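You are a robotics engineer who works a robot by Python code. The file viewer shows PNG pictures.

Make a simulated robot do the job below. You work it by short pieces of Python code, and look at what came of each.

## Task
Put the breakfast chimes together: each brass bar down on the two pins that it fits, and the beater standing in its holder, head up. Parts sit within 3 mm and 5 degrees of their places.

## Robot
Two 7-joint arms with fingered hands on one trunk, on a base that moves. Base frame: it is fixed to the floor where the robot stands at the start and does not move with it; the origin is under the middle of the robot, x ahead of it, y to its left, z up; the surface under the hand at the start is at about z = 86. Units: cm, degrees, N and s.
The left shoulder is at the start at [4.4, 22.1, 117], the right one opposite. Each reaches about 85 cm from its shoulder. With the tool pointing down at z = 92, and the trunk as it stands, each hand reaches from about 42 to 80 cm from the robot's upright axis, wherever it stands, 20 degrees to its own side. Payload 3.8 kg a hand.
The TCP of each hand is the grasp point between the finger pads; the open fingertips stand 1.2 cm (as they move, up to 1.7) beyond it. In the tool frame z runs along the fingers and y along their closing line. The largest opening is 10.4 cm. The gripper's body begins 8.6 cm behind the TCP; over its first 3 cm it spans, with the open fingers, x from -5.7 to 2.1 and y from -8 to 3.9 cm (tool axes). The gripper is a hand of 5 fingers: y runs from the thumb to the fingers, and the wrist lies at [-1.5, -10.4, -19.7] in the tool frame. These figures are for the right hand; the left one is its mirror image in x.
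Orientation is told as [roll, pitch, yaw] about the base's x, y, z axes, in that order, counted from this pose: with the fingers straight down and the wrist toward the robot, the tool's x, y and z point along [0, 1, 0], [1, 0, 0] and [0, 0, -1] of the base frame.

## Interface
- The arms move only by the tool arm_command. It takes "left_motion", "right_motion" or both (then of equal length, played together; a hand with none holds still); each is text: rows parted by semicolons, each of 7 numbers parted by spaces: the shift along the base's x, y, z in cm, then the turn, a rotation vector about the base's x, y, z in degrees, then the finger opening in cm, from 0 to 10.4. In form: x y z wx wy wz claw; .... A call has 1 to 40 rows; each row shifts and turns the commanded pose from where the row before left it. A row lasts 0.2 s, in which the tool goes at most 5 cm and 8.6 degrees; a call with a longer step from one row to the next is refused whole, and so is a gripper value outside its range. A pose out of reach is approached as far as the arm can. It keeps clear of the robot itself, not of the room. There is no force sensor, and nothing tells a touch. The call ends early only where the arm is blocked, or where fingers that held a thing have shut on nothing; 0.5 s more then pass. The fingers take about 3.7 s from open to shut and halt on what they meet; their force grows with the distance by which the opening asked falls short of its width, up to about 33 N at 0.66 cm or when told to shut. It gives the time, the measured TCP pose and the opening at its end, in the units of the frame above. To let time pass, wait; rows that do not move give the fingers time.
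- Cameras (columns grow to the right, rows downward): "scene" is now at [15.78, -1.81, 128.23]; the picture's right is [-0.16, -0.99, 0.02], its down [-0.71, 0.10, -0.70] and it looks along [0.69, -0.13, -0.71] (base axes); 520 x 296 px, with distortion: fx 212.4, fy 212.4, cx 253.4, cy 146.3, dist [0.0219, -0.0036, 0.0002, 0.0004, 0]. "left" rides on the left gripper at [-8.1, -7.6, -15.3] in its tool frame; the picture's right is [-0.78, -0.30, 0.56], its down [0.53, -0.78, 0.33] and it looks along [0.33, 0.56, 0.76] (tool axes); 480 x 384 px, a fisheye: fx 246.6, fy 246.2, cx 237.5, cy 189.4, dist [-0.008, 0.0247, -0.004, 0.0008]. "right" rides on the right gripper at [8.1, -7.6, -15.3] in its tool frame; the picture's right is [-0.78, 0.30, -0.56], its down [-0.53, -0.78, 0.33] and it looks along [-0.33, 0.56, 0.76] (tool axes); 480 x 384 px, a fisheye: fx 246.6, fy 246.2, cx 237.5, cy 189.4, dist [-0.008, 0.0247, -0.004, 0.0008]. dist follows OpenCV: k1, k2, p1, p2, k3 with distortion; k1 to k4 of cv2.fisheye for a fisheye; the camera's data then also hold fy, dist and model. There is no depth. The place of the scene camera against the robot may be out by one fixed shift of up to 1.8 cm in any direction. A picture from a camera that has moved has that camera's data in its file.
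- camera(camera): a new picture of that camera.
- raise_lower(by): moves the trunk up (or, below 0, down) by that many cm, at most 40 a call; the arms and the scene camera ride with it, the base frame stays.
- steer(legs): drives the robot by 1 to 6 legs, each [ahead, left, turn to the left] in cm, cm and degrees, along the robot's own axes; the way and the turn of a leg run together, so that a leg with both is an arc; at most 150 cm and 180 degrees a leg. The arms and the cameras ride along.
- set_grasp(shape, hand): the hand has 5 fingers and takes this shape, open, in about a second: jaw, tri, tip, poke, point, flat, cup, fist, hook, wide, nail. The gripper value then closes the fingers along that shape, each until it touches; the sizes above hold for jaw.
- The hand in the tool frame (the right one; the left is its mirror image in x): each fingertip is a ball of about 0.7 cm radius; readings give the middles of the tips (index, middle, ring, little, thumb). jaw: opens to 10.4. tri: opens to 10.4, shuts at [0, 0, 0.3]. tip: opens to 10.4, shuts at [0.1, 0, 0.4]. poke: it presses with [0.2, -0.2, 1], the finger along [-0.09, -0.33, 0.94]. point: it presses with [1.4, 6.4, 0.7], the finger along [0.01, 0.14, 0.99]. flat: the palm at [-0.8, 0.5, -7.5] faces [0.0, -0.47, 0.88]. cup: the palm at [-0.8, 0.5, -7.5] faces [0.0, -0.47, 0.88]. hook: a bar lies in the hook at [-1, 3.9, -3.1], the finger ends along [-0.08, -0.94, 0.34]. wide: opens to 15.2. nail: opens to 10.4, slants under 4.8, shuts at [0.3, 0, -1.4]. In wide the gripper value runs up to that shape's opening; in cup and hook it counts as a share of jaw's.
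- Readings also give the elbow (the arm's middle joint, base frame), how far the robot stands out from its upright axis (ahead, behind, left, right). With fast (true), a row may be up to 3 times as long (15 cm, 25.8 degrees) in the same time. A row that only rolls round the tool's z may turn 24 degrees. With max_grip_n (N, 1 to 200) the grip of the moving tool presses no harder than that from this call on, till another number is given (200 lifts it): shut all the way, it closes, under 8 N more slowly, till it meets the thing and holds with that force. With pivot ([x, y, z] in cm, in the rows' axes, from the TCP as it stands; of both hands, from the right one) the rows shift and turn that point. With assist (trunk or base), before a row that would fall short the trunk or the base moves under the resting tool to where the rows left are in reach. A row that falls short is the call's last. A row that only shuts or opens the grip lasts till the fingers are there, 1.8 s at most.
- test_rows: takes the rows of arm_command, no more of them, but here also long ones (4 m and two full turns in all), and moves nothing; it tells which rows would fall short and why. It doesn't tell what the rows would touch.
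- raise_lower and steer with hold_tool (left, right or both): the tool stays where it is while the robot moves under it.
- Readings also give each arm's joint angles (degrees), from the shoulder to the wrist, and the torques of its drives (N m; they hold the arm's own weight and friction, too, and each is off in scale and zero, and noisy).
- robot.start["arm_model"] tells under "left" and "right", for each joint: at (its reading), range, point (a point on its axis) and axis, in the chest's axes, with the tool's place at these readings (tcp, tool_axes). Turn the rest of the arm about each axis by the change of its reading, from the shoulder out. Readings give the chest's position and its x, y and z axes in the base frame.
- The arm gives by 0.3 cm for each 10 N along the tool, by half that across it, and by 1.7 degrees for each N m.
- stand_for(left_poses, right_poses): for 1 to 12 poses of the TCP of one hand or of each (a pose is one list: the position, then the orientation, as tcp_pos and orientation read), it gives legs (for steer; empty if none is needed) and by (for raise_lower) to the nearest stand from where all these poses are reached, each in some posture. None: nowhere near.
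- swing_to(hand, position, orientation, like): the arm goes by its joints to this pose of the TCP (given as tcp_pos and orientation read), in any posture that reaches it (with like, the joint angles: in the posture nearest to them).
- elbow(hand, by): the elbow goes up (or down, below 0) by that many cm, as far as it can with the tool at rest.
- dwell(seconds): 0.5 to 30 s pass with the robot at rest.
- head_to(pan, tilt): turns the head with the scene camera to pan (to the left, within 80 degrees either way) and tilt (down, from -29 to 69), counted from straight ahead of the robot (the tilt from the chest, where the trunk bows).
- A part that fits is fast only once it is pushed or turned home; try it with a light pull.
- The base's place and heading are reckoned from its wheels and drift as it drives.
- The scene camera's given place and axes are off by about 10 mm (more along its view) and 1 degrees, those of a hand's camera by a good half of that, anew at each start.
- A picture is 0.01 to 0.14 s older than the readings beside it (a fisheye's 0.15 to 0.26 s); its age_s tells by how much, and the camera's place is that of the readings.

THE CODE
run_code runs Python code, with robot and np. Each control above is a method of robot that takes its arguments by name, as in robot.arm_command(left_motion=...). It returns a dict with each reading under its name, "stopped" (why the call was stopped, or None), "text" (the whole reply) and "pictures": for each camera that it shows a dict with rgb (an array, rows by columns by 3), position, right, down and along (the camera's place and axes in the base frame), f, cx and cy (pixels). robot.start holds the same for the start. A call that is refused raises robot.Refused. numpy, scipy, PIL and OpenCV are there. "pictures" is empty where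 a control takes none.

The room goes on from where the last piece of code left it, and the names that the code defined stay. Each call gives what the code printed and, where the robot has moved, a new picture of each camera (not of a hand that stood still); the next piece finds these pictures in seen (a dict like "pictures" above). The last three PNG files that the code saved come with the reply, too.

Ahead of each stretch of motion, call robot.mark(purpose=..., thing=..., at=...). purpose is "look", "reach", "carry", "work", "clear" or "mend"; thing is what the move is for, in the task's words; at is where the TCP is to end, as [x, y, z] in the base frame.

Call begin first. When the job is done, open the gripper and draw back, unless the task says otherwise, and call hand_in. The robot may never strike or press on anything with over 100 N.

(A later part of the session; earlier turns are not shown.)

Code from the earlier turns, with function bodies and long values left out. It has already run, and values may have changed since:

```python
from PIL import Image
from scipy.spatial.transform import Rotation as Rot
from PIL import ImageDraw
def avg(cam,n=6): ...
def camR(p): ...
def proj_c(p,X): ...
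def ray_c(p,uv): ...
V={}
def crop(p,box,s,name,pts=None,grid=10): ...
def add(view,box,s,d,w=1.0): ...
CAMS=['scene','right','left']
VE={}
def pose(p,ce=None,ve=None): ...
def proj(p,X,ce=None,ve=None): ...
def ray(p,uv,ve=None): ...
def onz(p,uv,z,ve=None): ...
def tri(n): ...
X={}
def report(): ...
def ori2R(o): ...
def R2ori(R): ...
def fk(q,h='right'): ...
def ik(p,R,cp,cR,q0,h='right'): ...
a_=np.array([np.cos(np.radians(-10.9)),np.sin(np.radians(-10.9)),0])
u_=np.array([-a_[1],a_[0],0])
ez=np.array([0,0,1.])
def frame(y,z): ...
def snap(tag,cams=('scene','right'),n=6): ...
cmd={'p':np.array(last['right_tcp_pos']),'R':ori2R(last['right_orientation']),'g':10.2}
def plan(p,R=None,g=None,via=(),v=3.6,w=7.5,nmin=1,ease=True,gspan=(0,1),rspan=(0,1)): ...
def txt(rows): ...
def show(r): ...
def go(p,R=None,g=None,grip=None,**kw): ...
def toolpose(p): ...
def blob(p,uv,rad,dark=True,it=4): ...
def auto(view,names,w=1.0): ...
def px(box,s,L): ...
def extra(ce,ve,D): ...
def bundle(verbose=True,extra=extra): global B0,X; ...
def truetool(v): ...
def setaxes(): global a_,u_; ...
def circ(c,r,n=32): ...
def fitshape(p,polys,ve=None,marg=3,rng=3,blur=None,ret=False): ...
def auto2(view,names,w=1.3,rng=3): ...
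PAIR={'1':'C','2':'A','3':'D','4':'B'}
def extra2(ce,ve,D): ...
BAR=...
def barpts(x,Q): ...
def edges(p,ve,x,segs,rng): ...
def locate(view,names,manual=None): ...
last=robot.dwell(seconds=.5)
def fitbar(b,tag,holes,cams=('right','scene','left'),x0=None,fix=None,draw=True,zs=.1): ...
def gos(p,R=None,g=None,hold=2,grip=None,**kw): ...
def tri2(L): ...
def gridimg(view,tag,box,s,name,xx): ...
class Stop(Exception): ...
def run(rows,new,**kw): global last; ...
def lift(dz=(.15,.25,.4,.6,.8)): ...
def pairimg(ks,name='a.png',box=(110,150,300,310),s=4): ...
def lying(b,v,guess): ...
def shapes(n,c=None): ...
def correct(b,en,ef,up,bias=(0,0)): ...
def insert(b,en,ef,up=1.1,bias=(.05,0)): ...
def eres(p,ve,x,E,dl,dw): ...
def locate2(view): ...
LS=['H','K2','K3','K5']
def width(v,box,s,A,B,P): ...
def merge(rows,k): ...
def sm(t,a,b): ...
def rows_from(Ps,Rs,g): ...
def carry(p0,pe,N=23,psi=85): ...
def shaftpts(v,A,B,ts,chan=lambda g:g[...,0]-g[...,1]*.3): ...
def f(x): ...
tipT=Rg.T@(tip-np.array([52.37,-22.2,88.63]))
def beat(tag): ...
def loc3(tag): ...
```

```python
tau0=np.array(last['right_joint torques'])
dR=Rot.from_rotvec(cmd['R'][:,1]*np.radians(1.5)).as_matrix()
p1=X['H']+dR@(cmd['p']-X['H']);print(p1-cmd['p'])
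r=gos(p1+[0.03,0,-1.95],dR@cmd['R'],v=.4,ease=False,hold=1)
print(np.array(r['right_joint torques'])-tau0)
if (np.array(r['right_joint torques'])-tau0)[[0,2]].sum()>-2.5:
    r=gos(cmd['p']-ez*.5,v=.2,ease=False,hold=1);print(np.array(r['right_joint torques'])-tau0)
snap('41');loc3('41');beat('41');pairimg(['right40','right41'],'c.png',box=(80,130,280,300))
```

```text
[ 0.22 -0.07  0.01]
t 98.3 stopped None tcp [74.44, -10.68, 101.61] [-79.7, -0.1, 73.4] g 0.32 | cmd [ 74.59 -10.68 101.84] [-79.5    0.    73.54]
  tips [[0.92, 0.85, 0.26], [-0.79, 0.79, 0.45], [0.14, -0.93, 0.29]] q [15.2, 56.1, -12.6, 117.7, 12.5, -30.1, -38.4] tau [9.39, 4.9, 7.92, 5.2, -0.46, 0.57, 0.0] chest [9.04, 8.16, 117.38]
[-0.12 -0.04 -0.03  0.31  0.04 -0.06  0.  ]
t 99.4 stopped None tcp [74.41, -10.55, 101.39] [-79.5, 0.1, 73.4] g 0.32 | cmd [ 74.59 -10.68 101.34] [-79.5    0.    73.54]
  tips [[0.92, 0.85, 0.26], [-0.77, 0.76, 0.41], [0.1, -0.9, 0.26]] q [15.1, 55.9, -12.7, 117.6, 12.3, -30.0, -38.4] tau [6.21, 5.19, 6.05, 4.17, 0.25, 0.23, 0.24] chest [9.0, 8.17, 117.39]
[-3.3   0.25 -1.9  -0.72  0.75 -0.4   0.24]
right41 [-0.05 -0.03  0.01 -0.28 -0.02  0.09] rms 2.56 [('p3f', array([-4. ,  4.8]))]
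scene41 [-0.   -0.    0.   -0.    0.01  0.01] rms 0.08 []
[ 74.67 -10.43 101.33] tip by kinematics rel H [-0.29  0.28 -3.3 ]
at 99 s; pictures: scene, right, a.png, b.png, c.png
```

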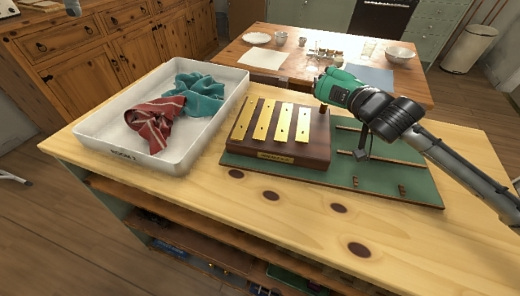

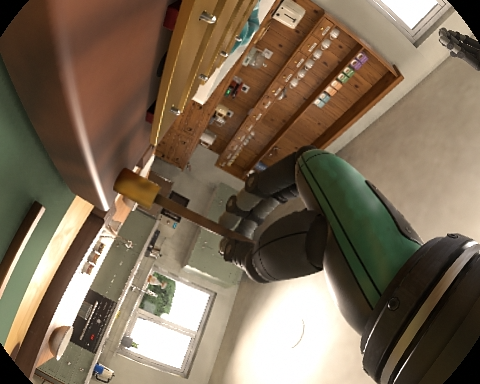

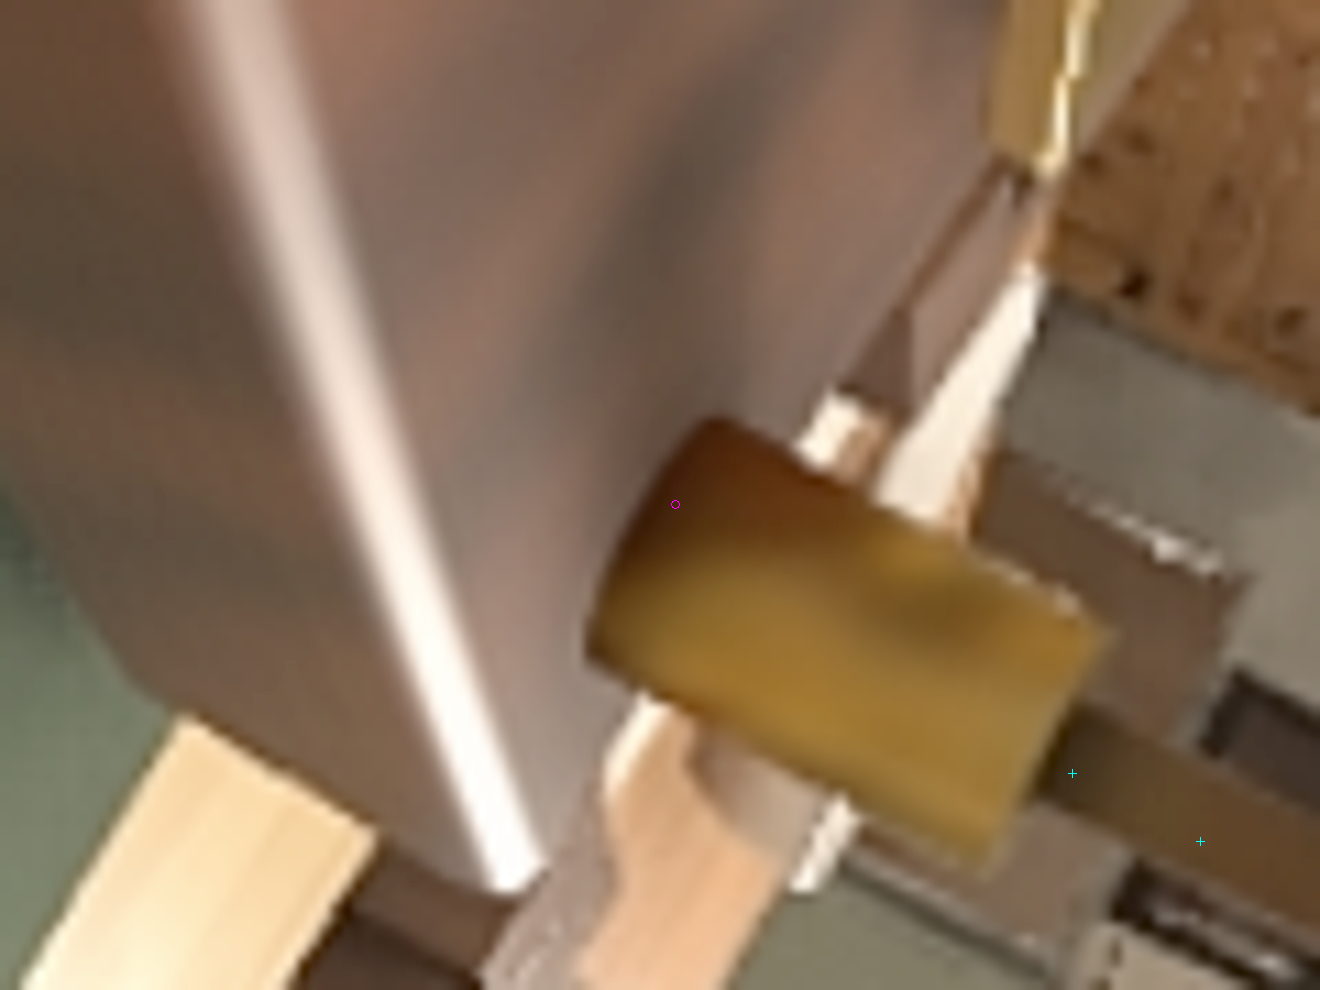

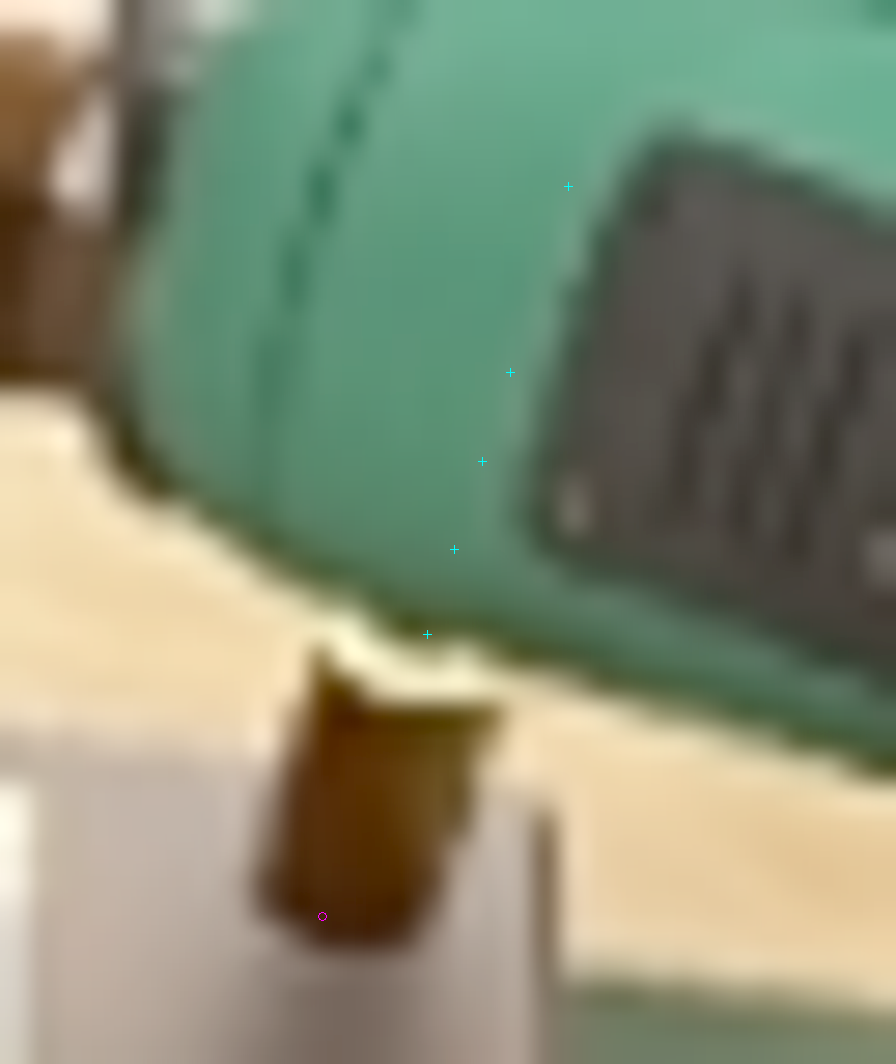

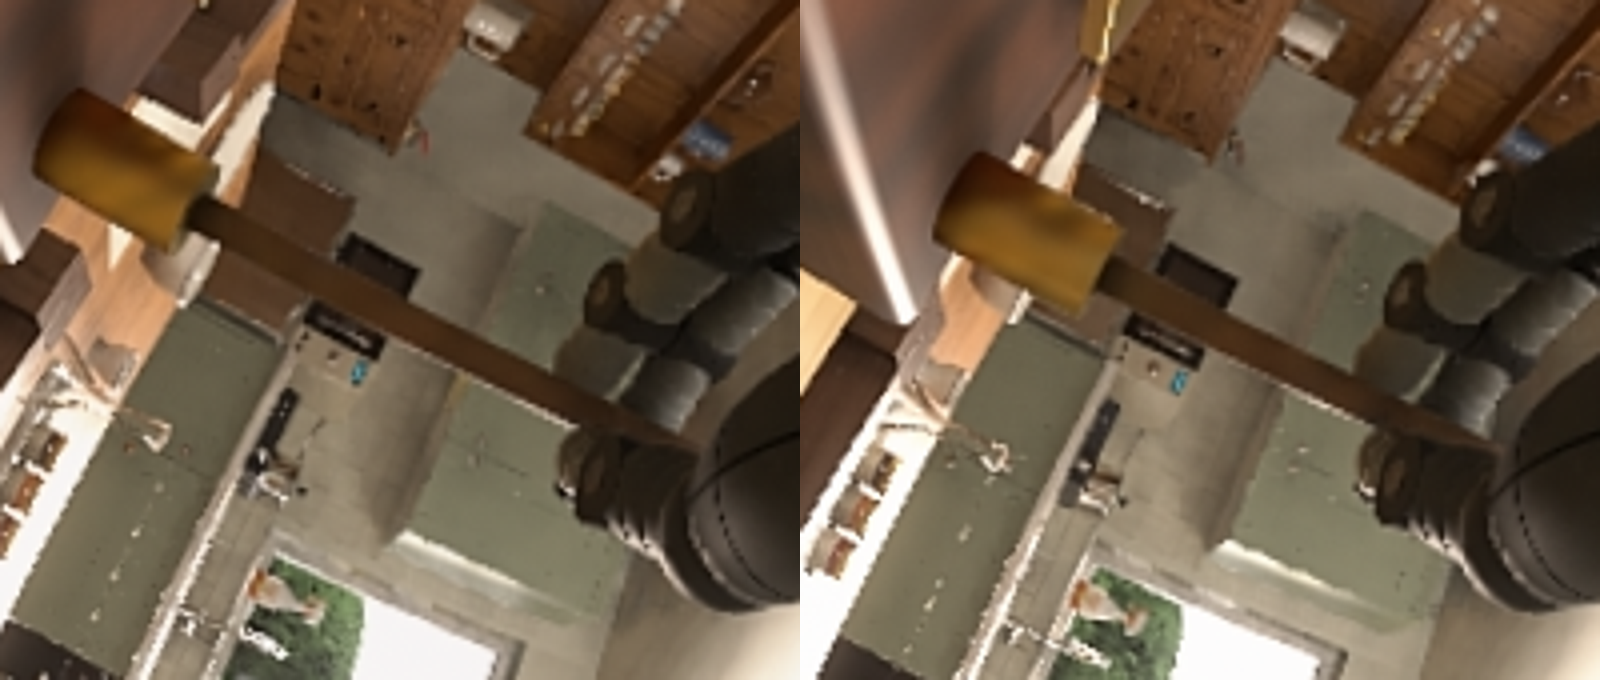

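```python
p0=cmd['p'].copy();zb=-cmd['R'][:,2];pe=p0+zb*8+ez*6-u_*8
robot.mark(purpose='clear',thing='beater',at=pe.round(1).tolist())
r=run(np.array([[0,0,0,0,0,0,4.5]]),{'g':4.5})
assert r['right_grip_width']>3.5 and min(r['right_fingertips'][0][1],r['right_fingertips'][1][1])>2
rows,new=plan(pe,via=[p0+zb*6+ez*.5],v=2.0)
t=robot.test_rows(right_motion=txt(rows));assert t['text'].startswith('every row'),t['text']
r=run(np.r_[rows,[[0,0,0,0,0,0,4.5]]*2],new)
snap('42',CAMS)
pts=np.array([X[n] for n in X if n[0] in 'pH']+[np.r_[X['H'][:2],91.63+14.95]])
crop(V['right42'],(0,0,480,384),3,'a.png',proj(V['right42'],pts))
crop(V['scene42'],(210,35,380,180),8,'b.png',proj(V['scene42'],pts))
```

```text
t 101.3 stopped None tcp [74.59, -10.46, 101.34] [-79.3, -0.1, 73.4] g 4.42 | cmd [ 74.59 -10.68 101.34] [-79.5    0.    73.54]
  tips [[0.84, 2.86, 0.38], [-0.96, 2.91, 0.35], [0.0, -3.06, 0.29]] q [15.0, 55.9, -12.8, 117.5, 12.3, -30.0, -38.3] tau [8.93, 5.27, 7.96, 5.32, -0.36, 0.62, 0.03] chest [9.05, 8.16, 117.38]
t 104.0 stopped None tcp [65.47, -16.17, 108.68] [-79.4, 0.0, 73.4] g 4.42 | cmd [ 65.46 -16.29 108.8 ] [-79.5    0.    73.54]
  tips [[0.84, 2.86, 0.38], [-0.96, 2.91, 0.35], [0.0, -3.06, 0.29]] q [-26.9, 63.0, 35.5, 137.8, 31.3, -31.8, -42.5] tau [4.98, 4.83, 7.23, 2.95, -0.45, 0.6, 0.08] chest [9.05, 8.16, 117.38]
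at 104 s; pictures: scene, right, a.png, b.png
```

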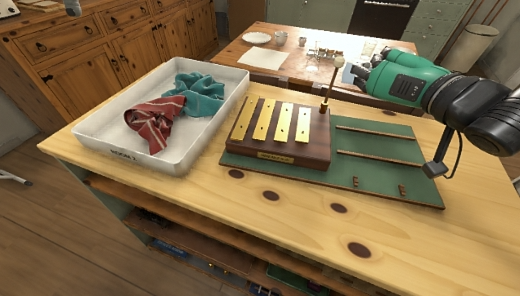

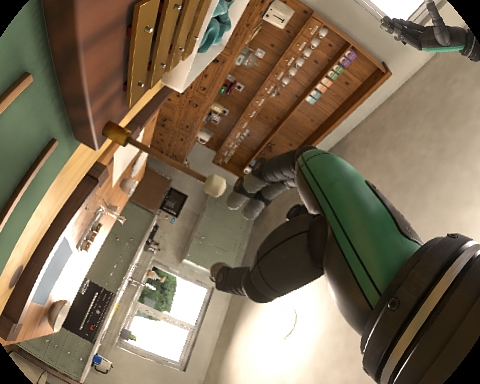

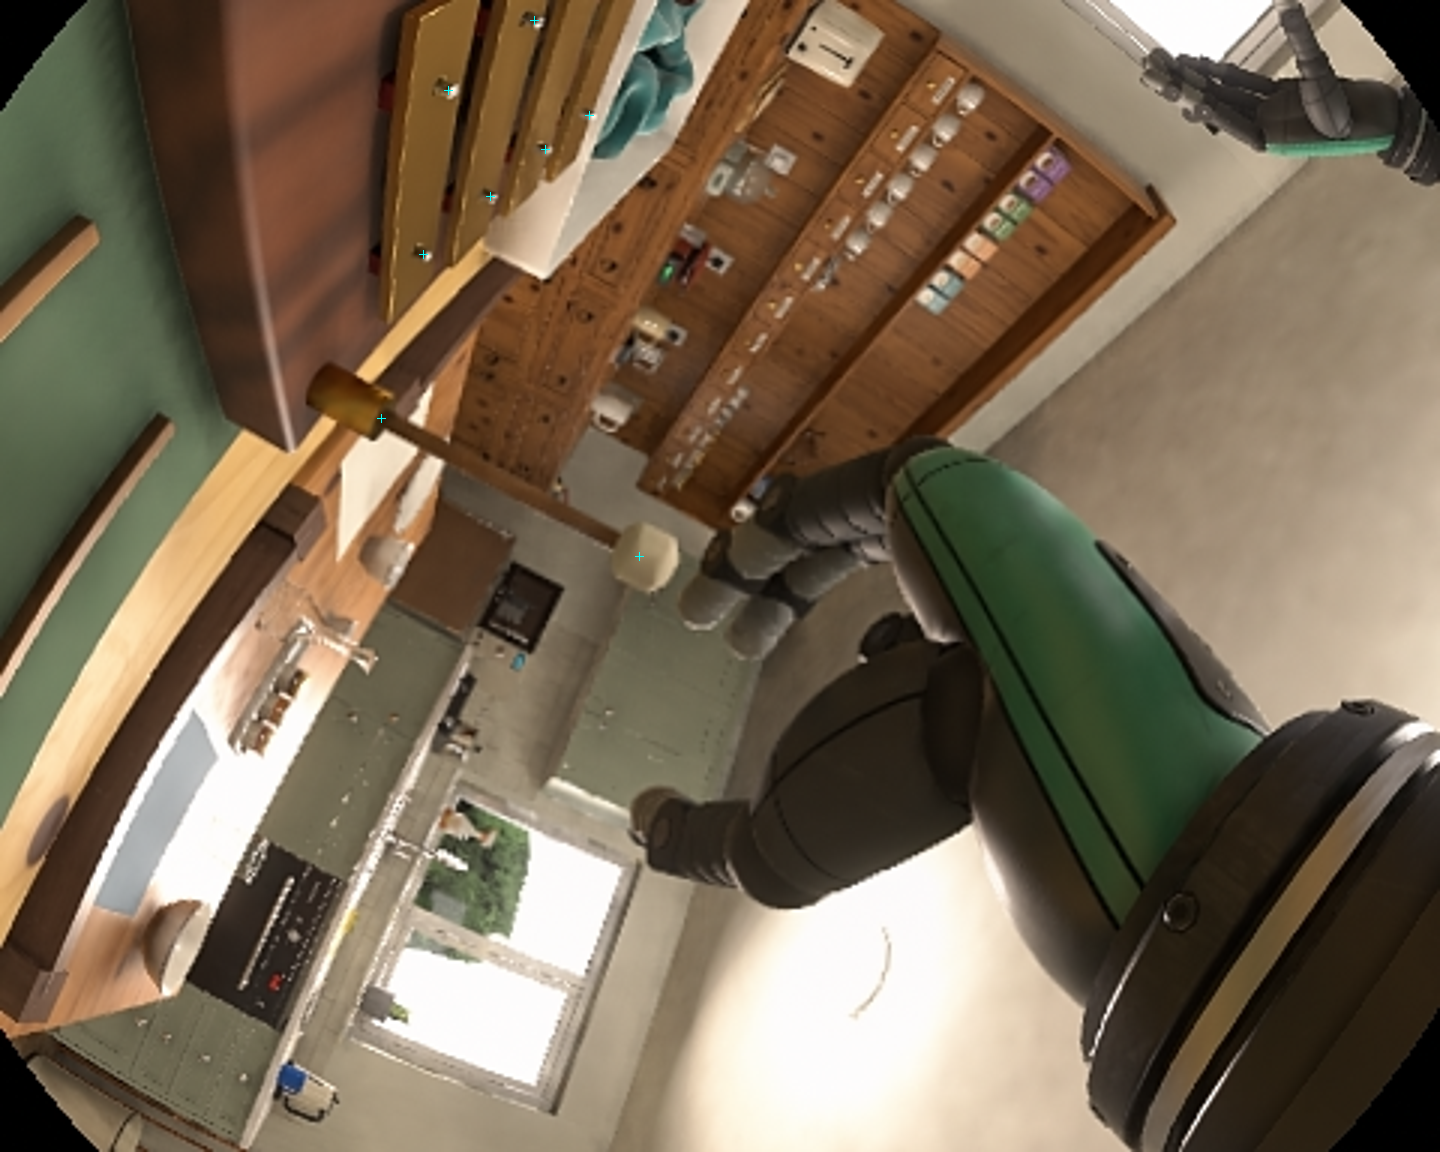

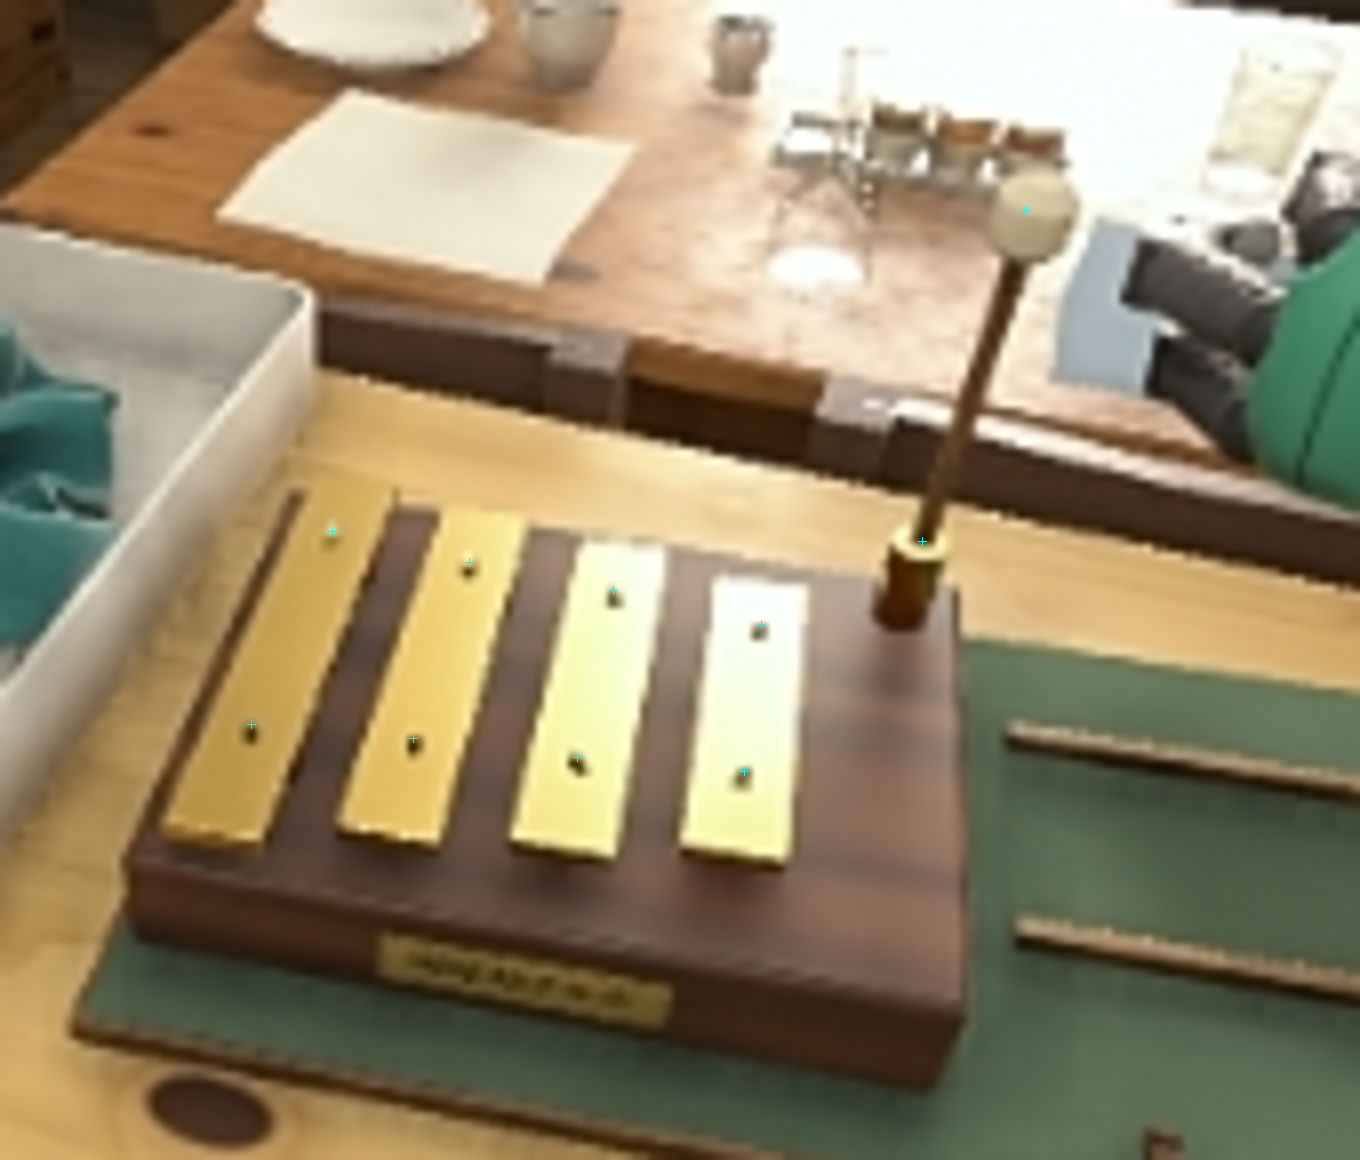

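```python
locate('right42',['p4f','p3f','p2f','p4n']);locate('scene42',['K2','K3','K5']);locate('left42',['p1n','p1f','p2n','p2f'])
hd,e=tri2([('right42',px((0,0),3,(645,557))),('scene42',px((210,35),8,(1032,215)))]);d=hd-np.r_[X['H'][:2],91.63]
print('head',hd,e,'lean',np.degrees(np.arctan2(np.hypot(*d[:2]),d[2])),'height over box',d[2])
Q=[]
for i,b in PAIR.items():
    c=np.r_[((X['q'+i+'f']+X['q'+i+'n'])/2)[:2],92.77]
    Q+=[c+a_*BAR[b]['L']*s+u_*1.57*t for s in(-1,1) for t in(-1,1)]
crop(V['right42'],(110,0,220,120),9,'a.png',proj(V['right42'],Q,None,VE['right42']))
crop(V['right35'],(0,0,165,95),8,'b.png',proj(V['right35'],Q,None,VE['right35']))
crop(V['left42'],(380,95,480,245),7,'c.png',proj(V['left42'],Q,None,VE['left42']))
```

```text
right42 [ 0.02  0.01  0.01 -0.21 -0.08 -0.07] rms 0.12 []
scene42 [-0.   -0.01  0.   -0.01  0.01  0.01] rms 0.06 []
left42 [-0.03  0.05  0.06  0.08  0.05 -0.05] rms 0.68 [('p1n', array([ 0.1, -1.4])), ('p2f', array([-0.1,  1.1]))]
head [ 74.57 -10.7  106.55] [np.float64(0.34), np.float64(0.19)] lean 1.2489175403814554 height over box 14.924169845003817
at 104 s; pictures: a.png, b.png, c.png
```

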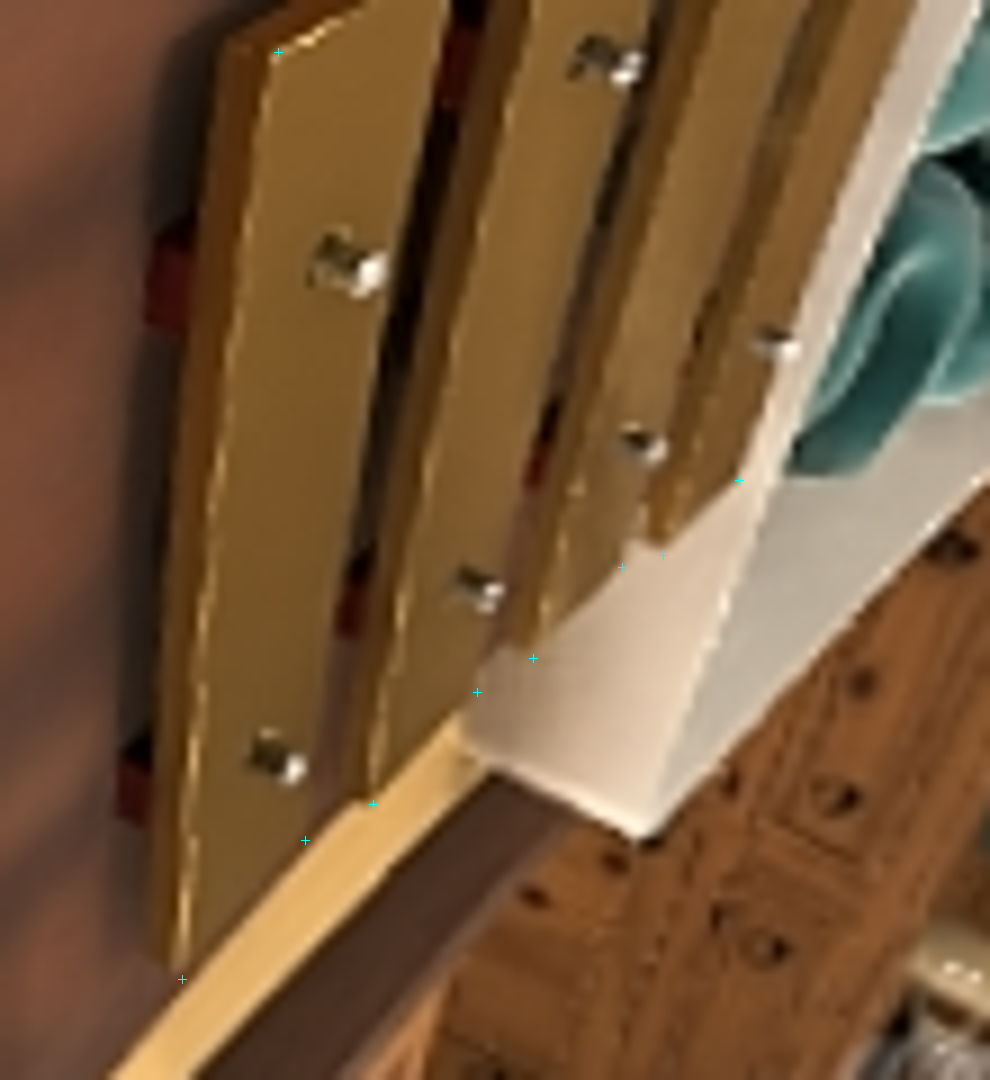

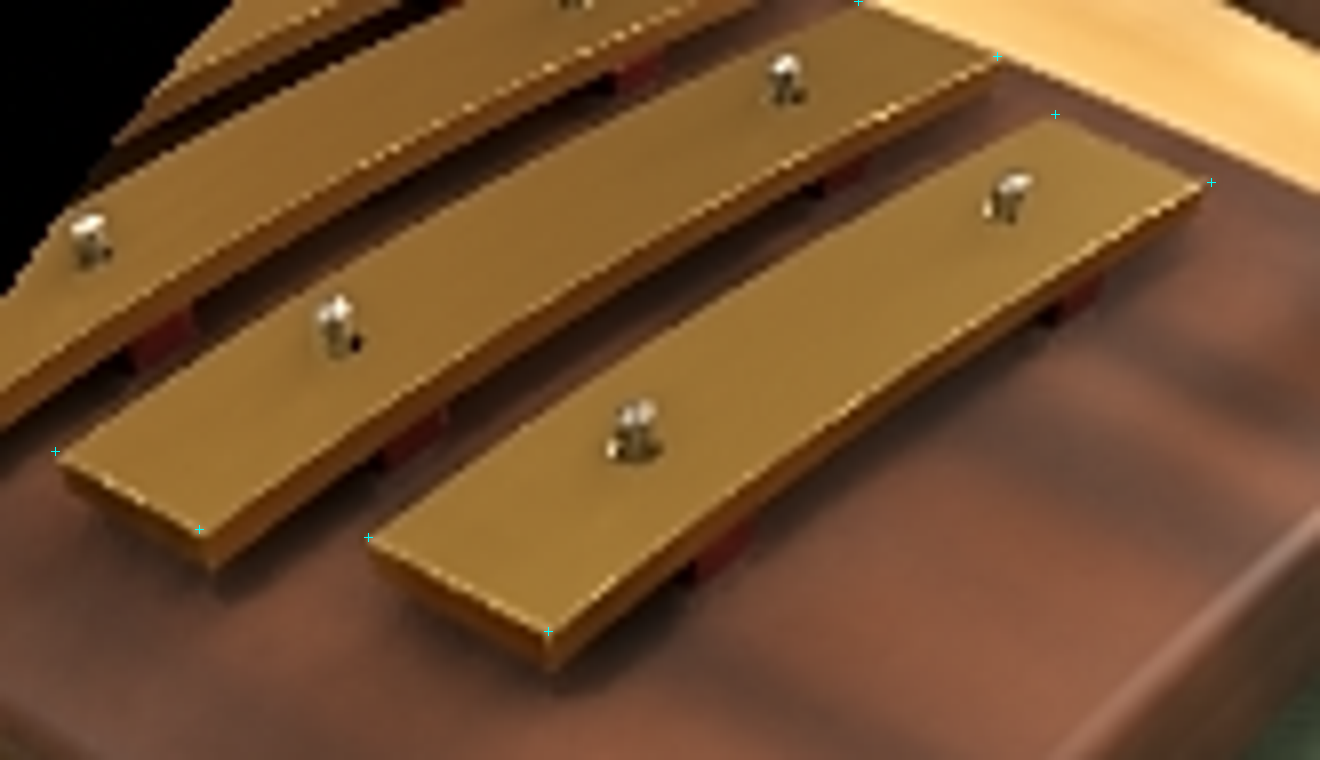

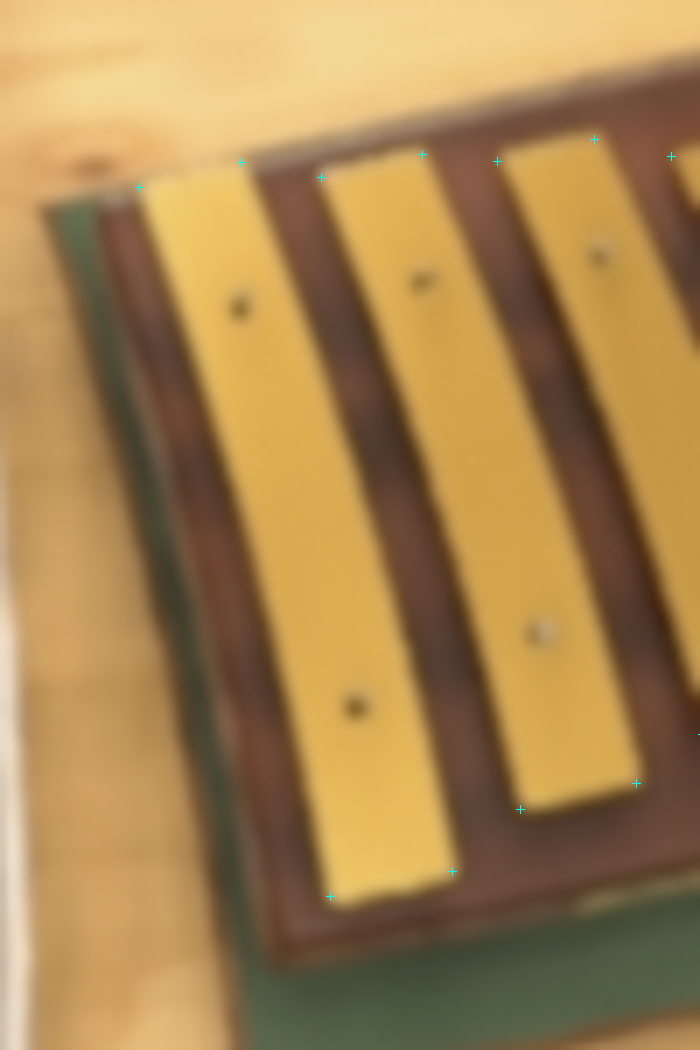

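Request:
hand_in()

```text
Handed in.
```

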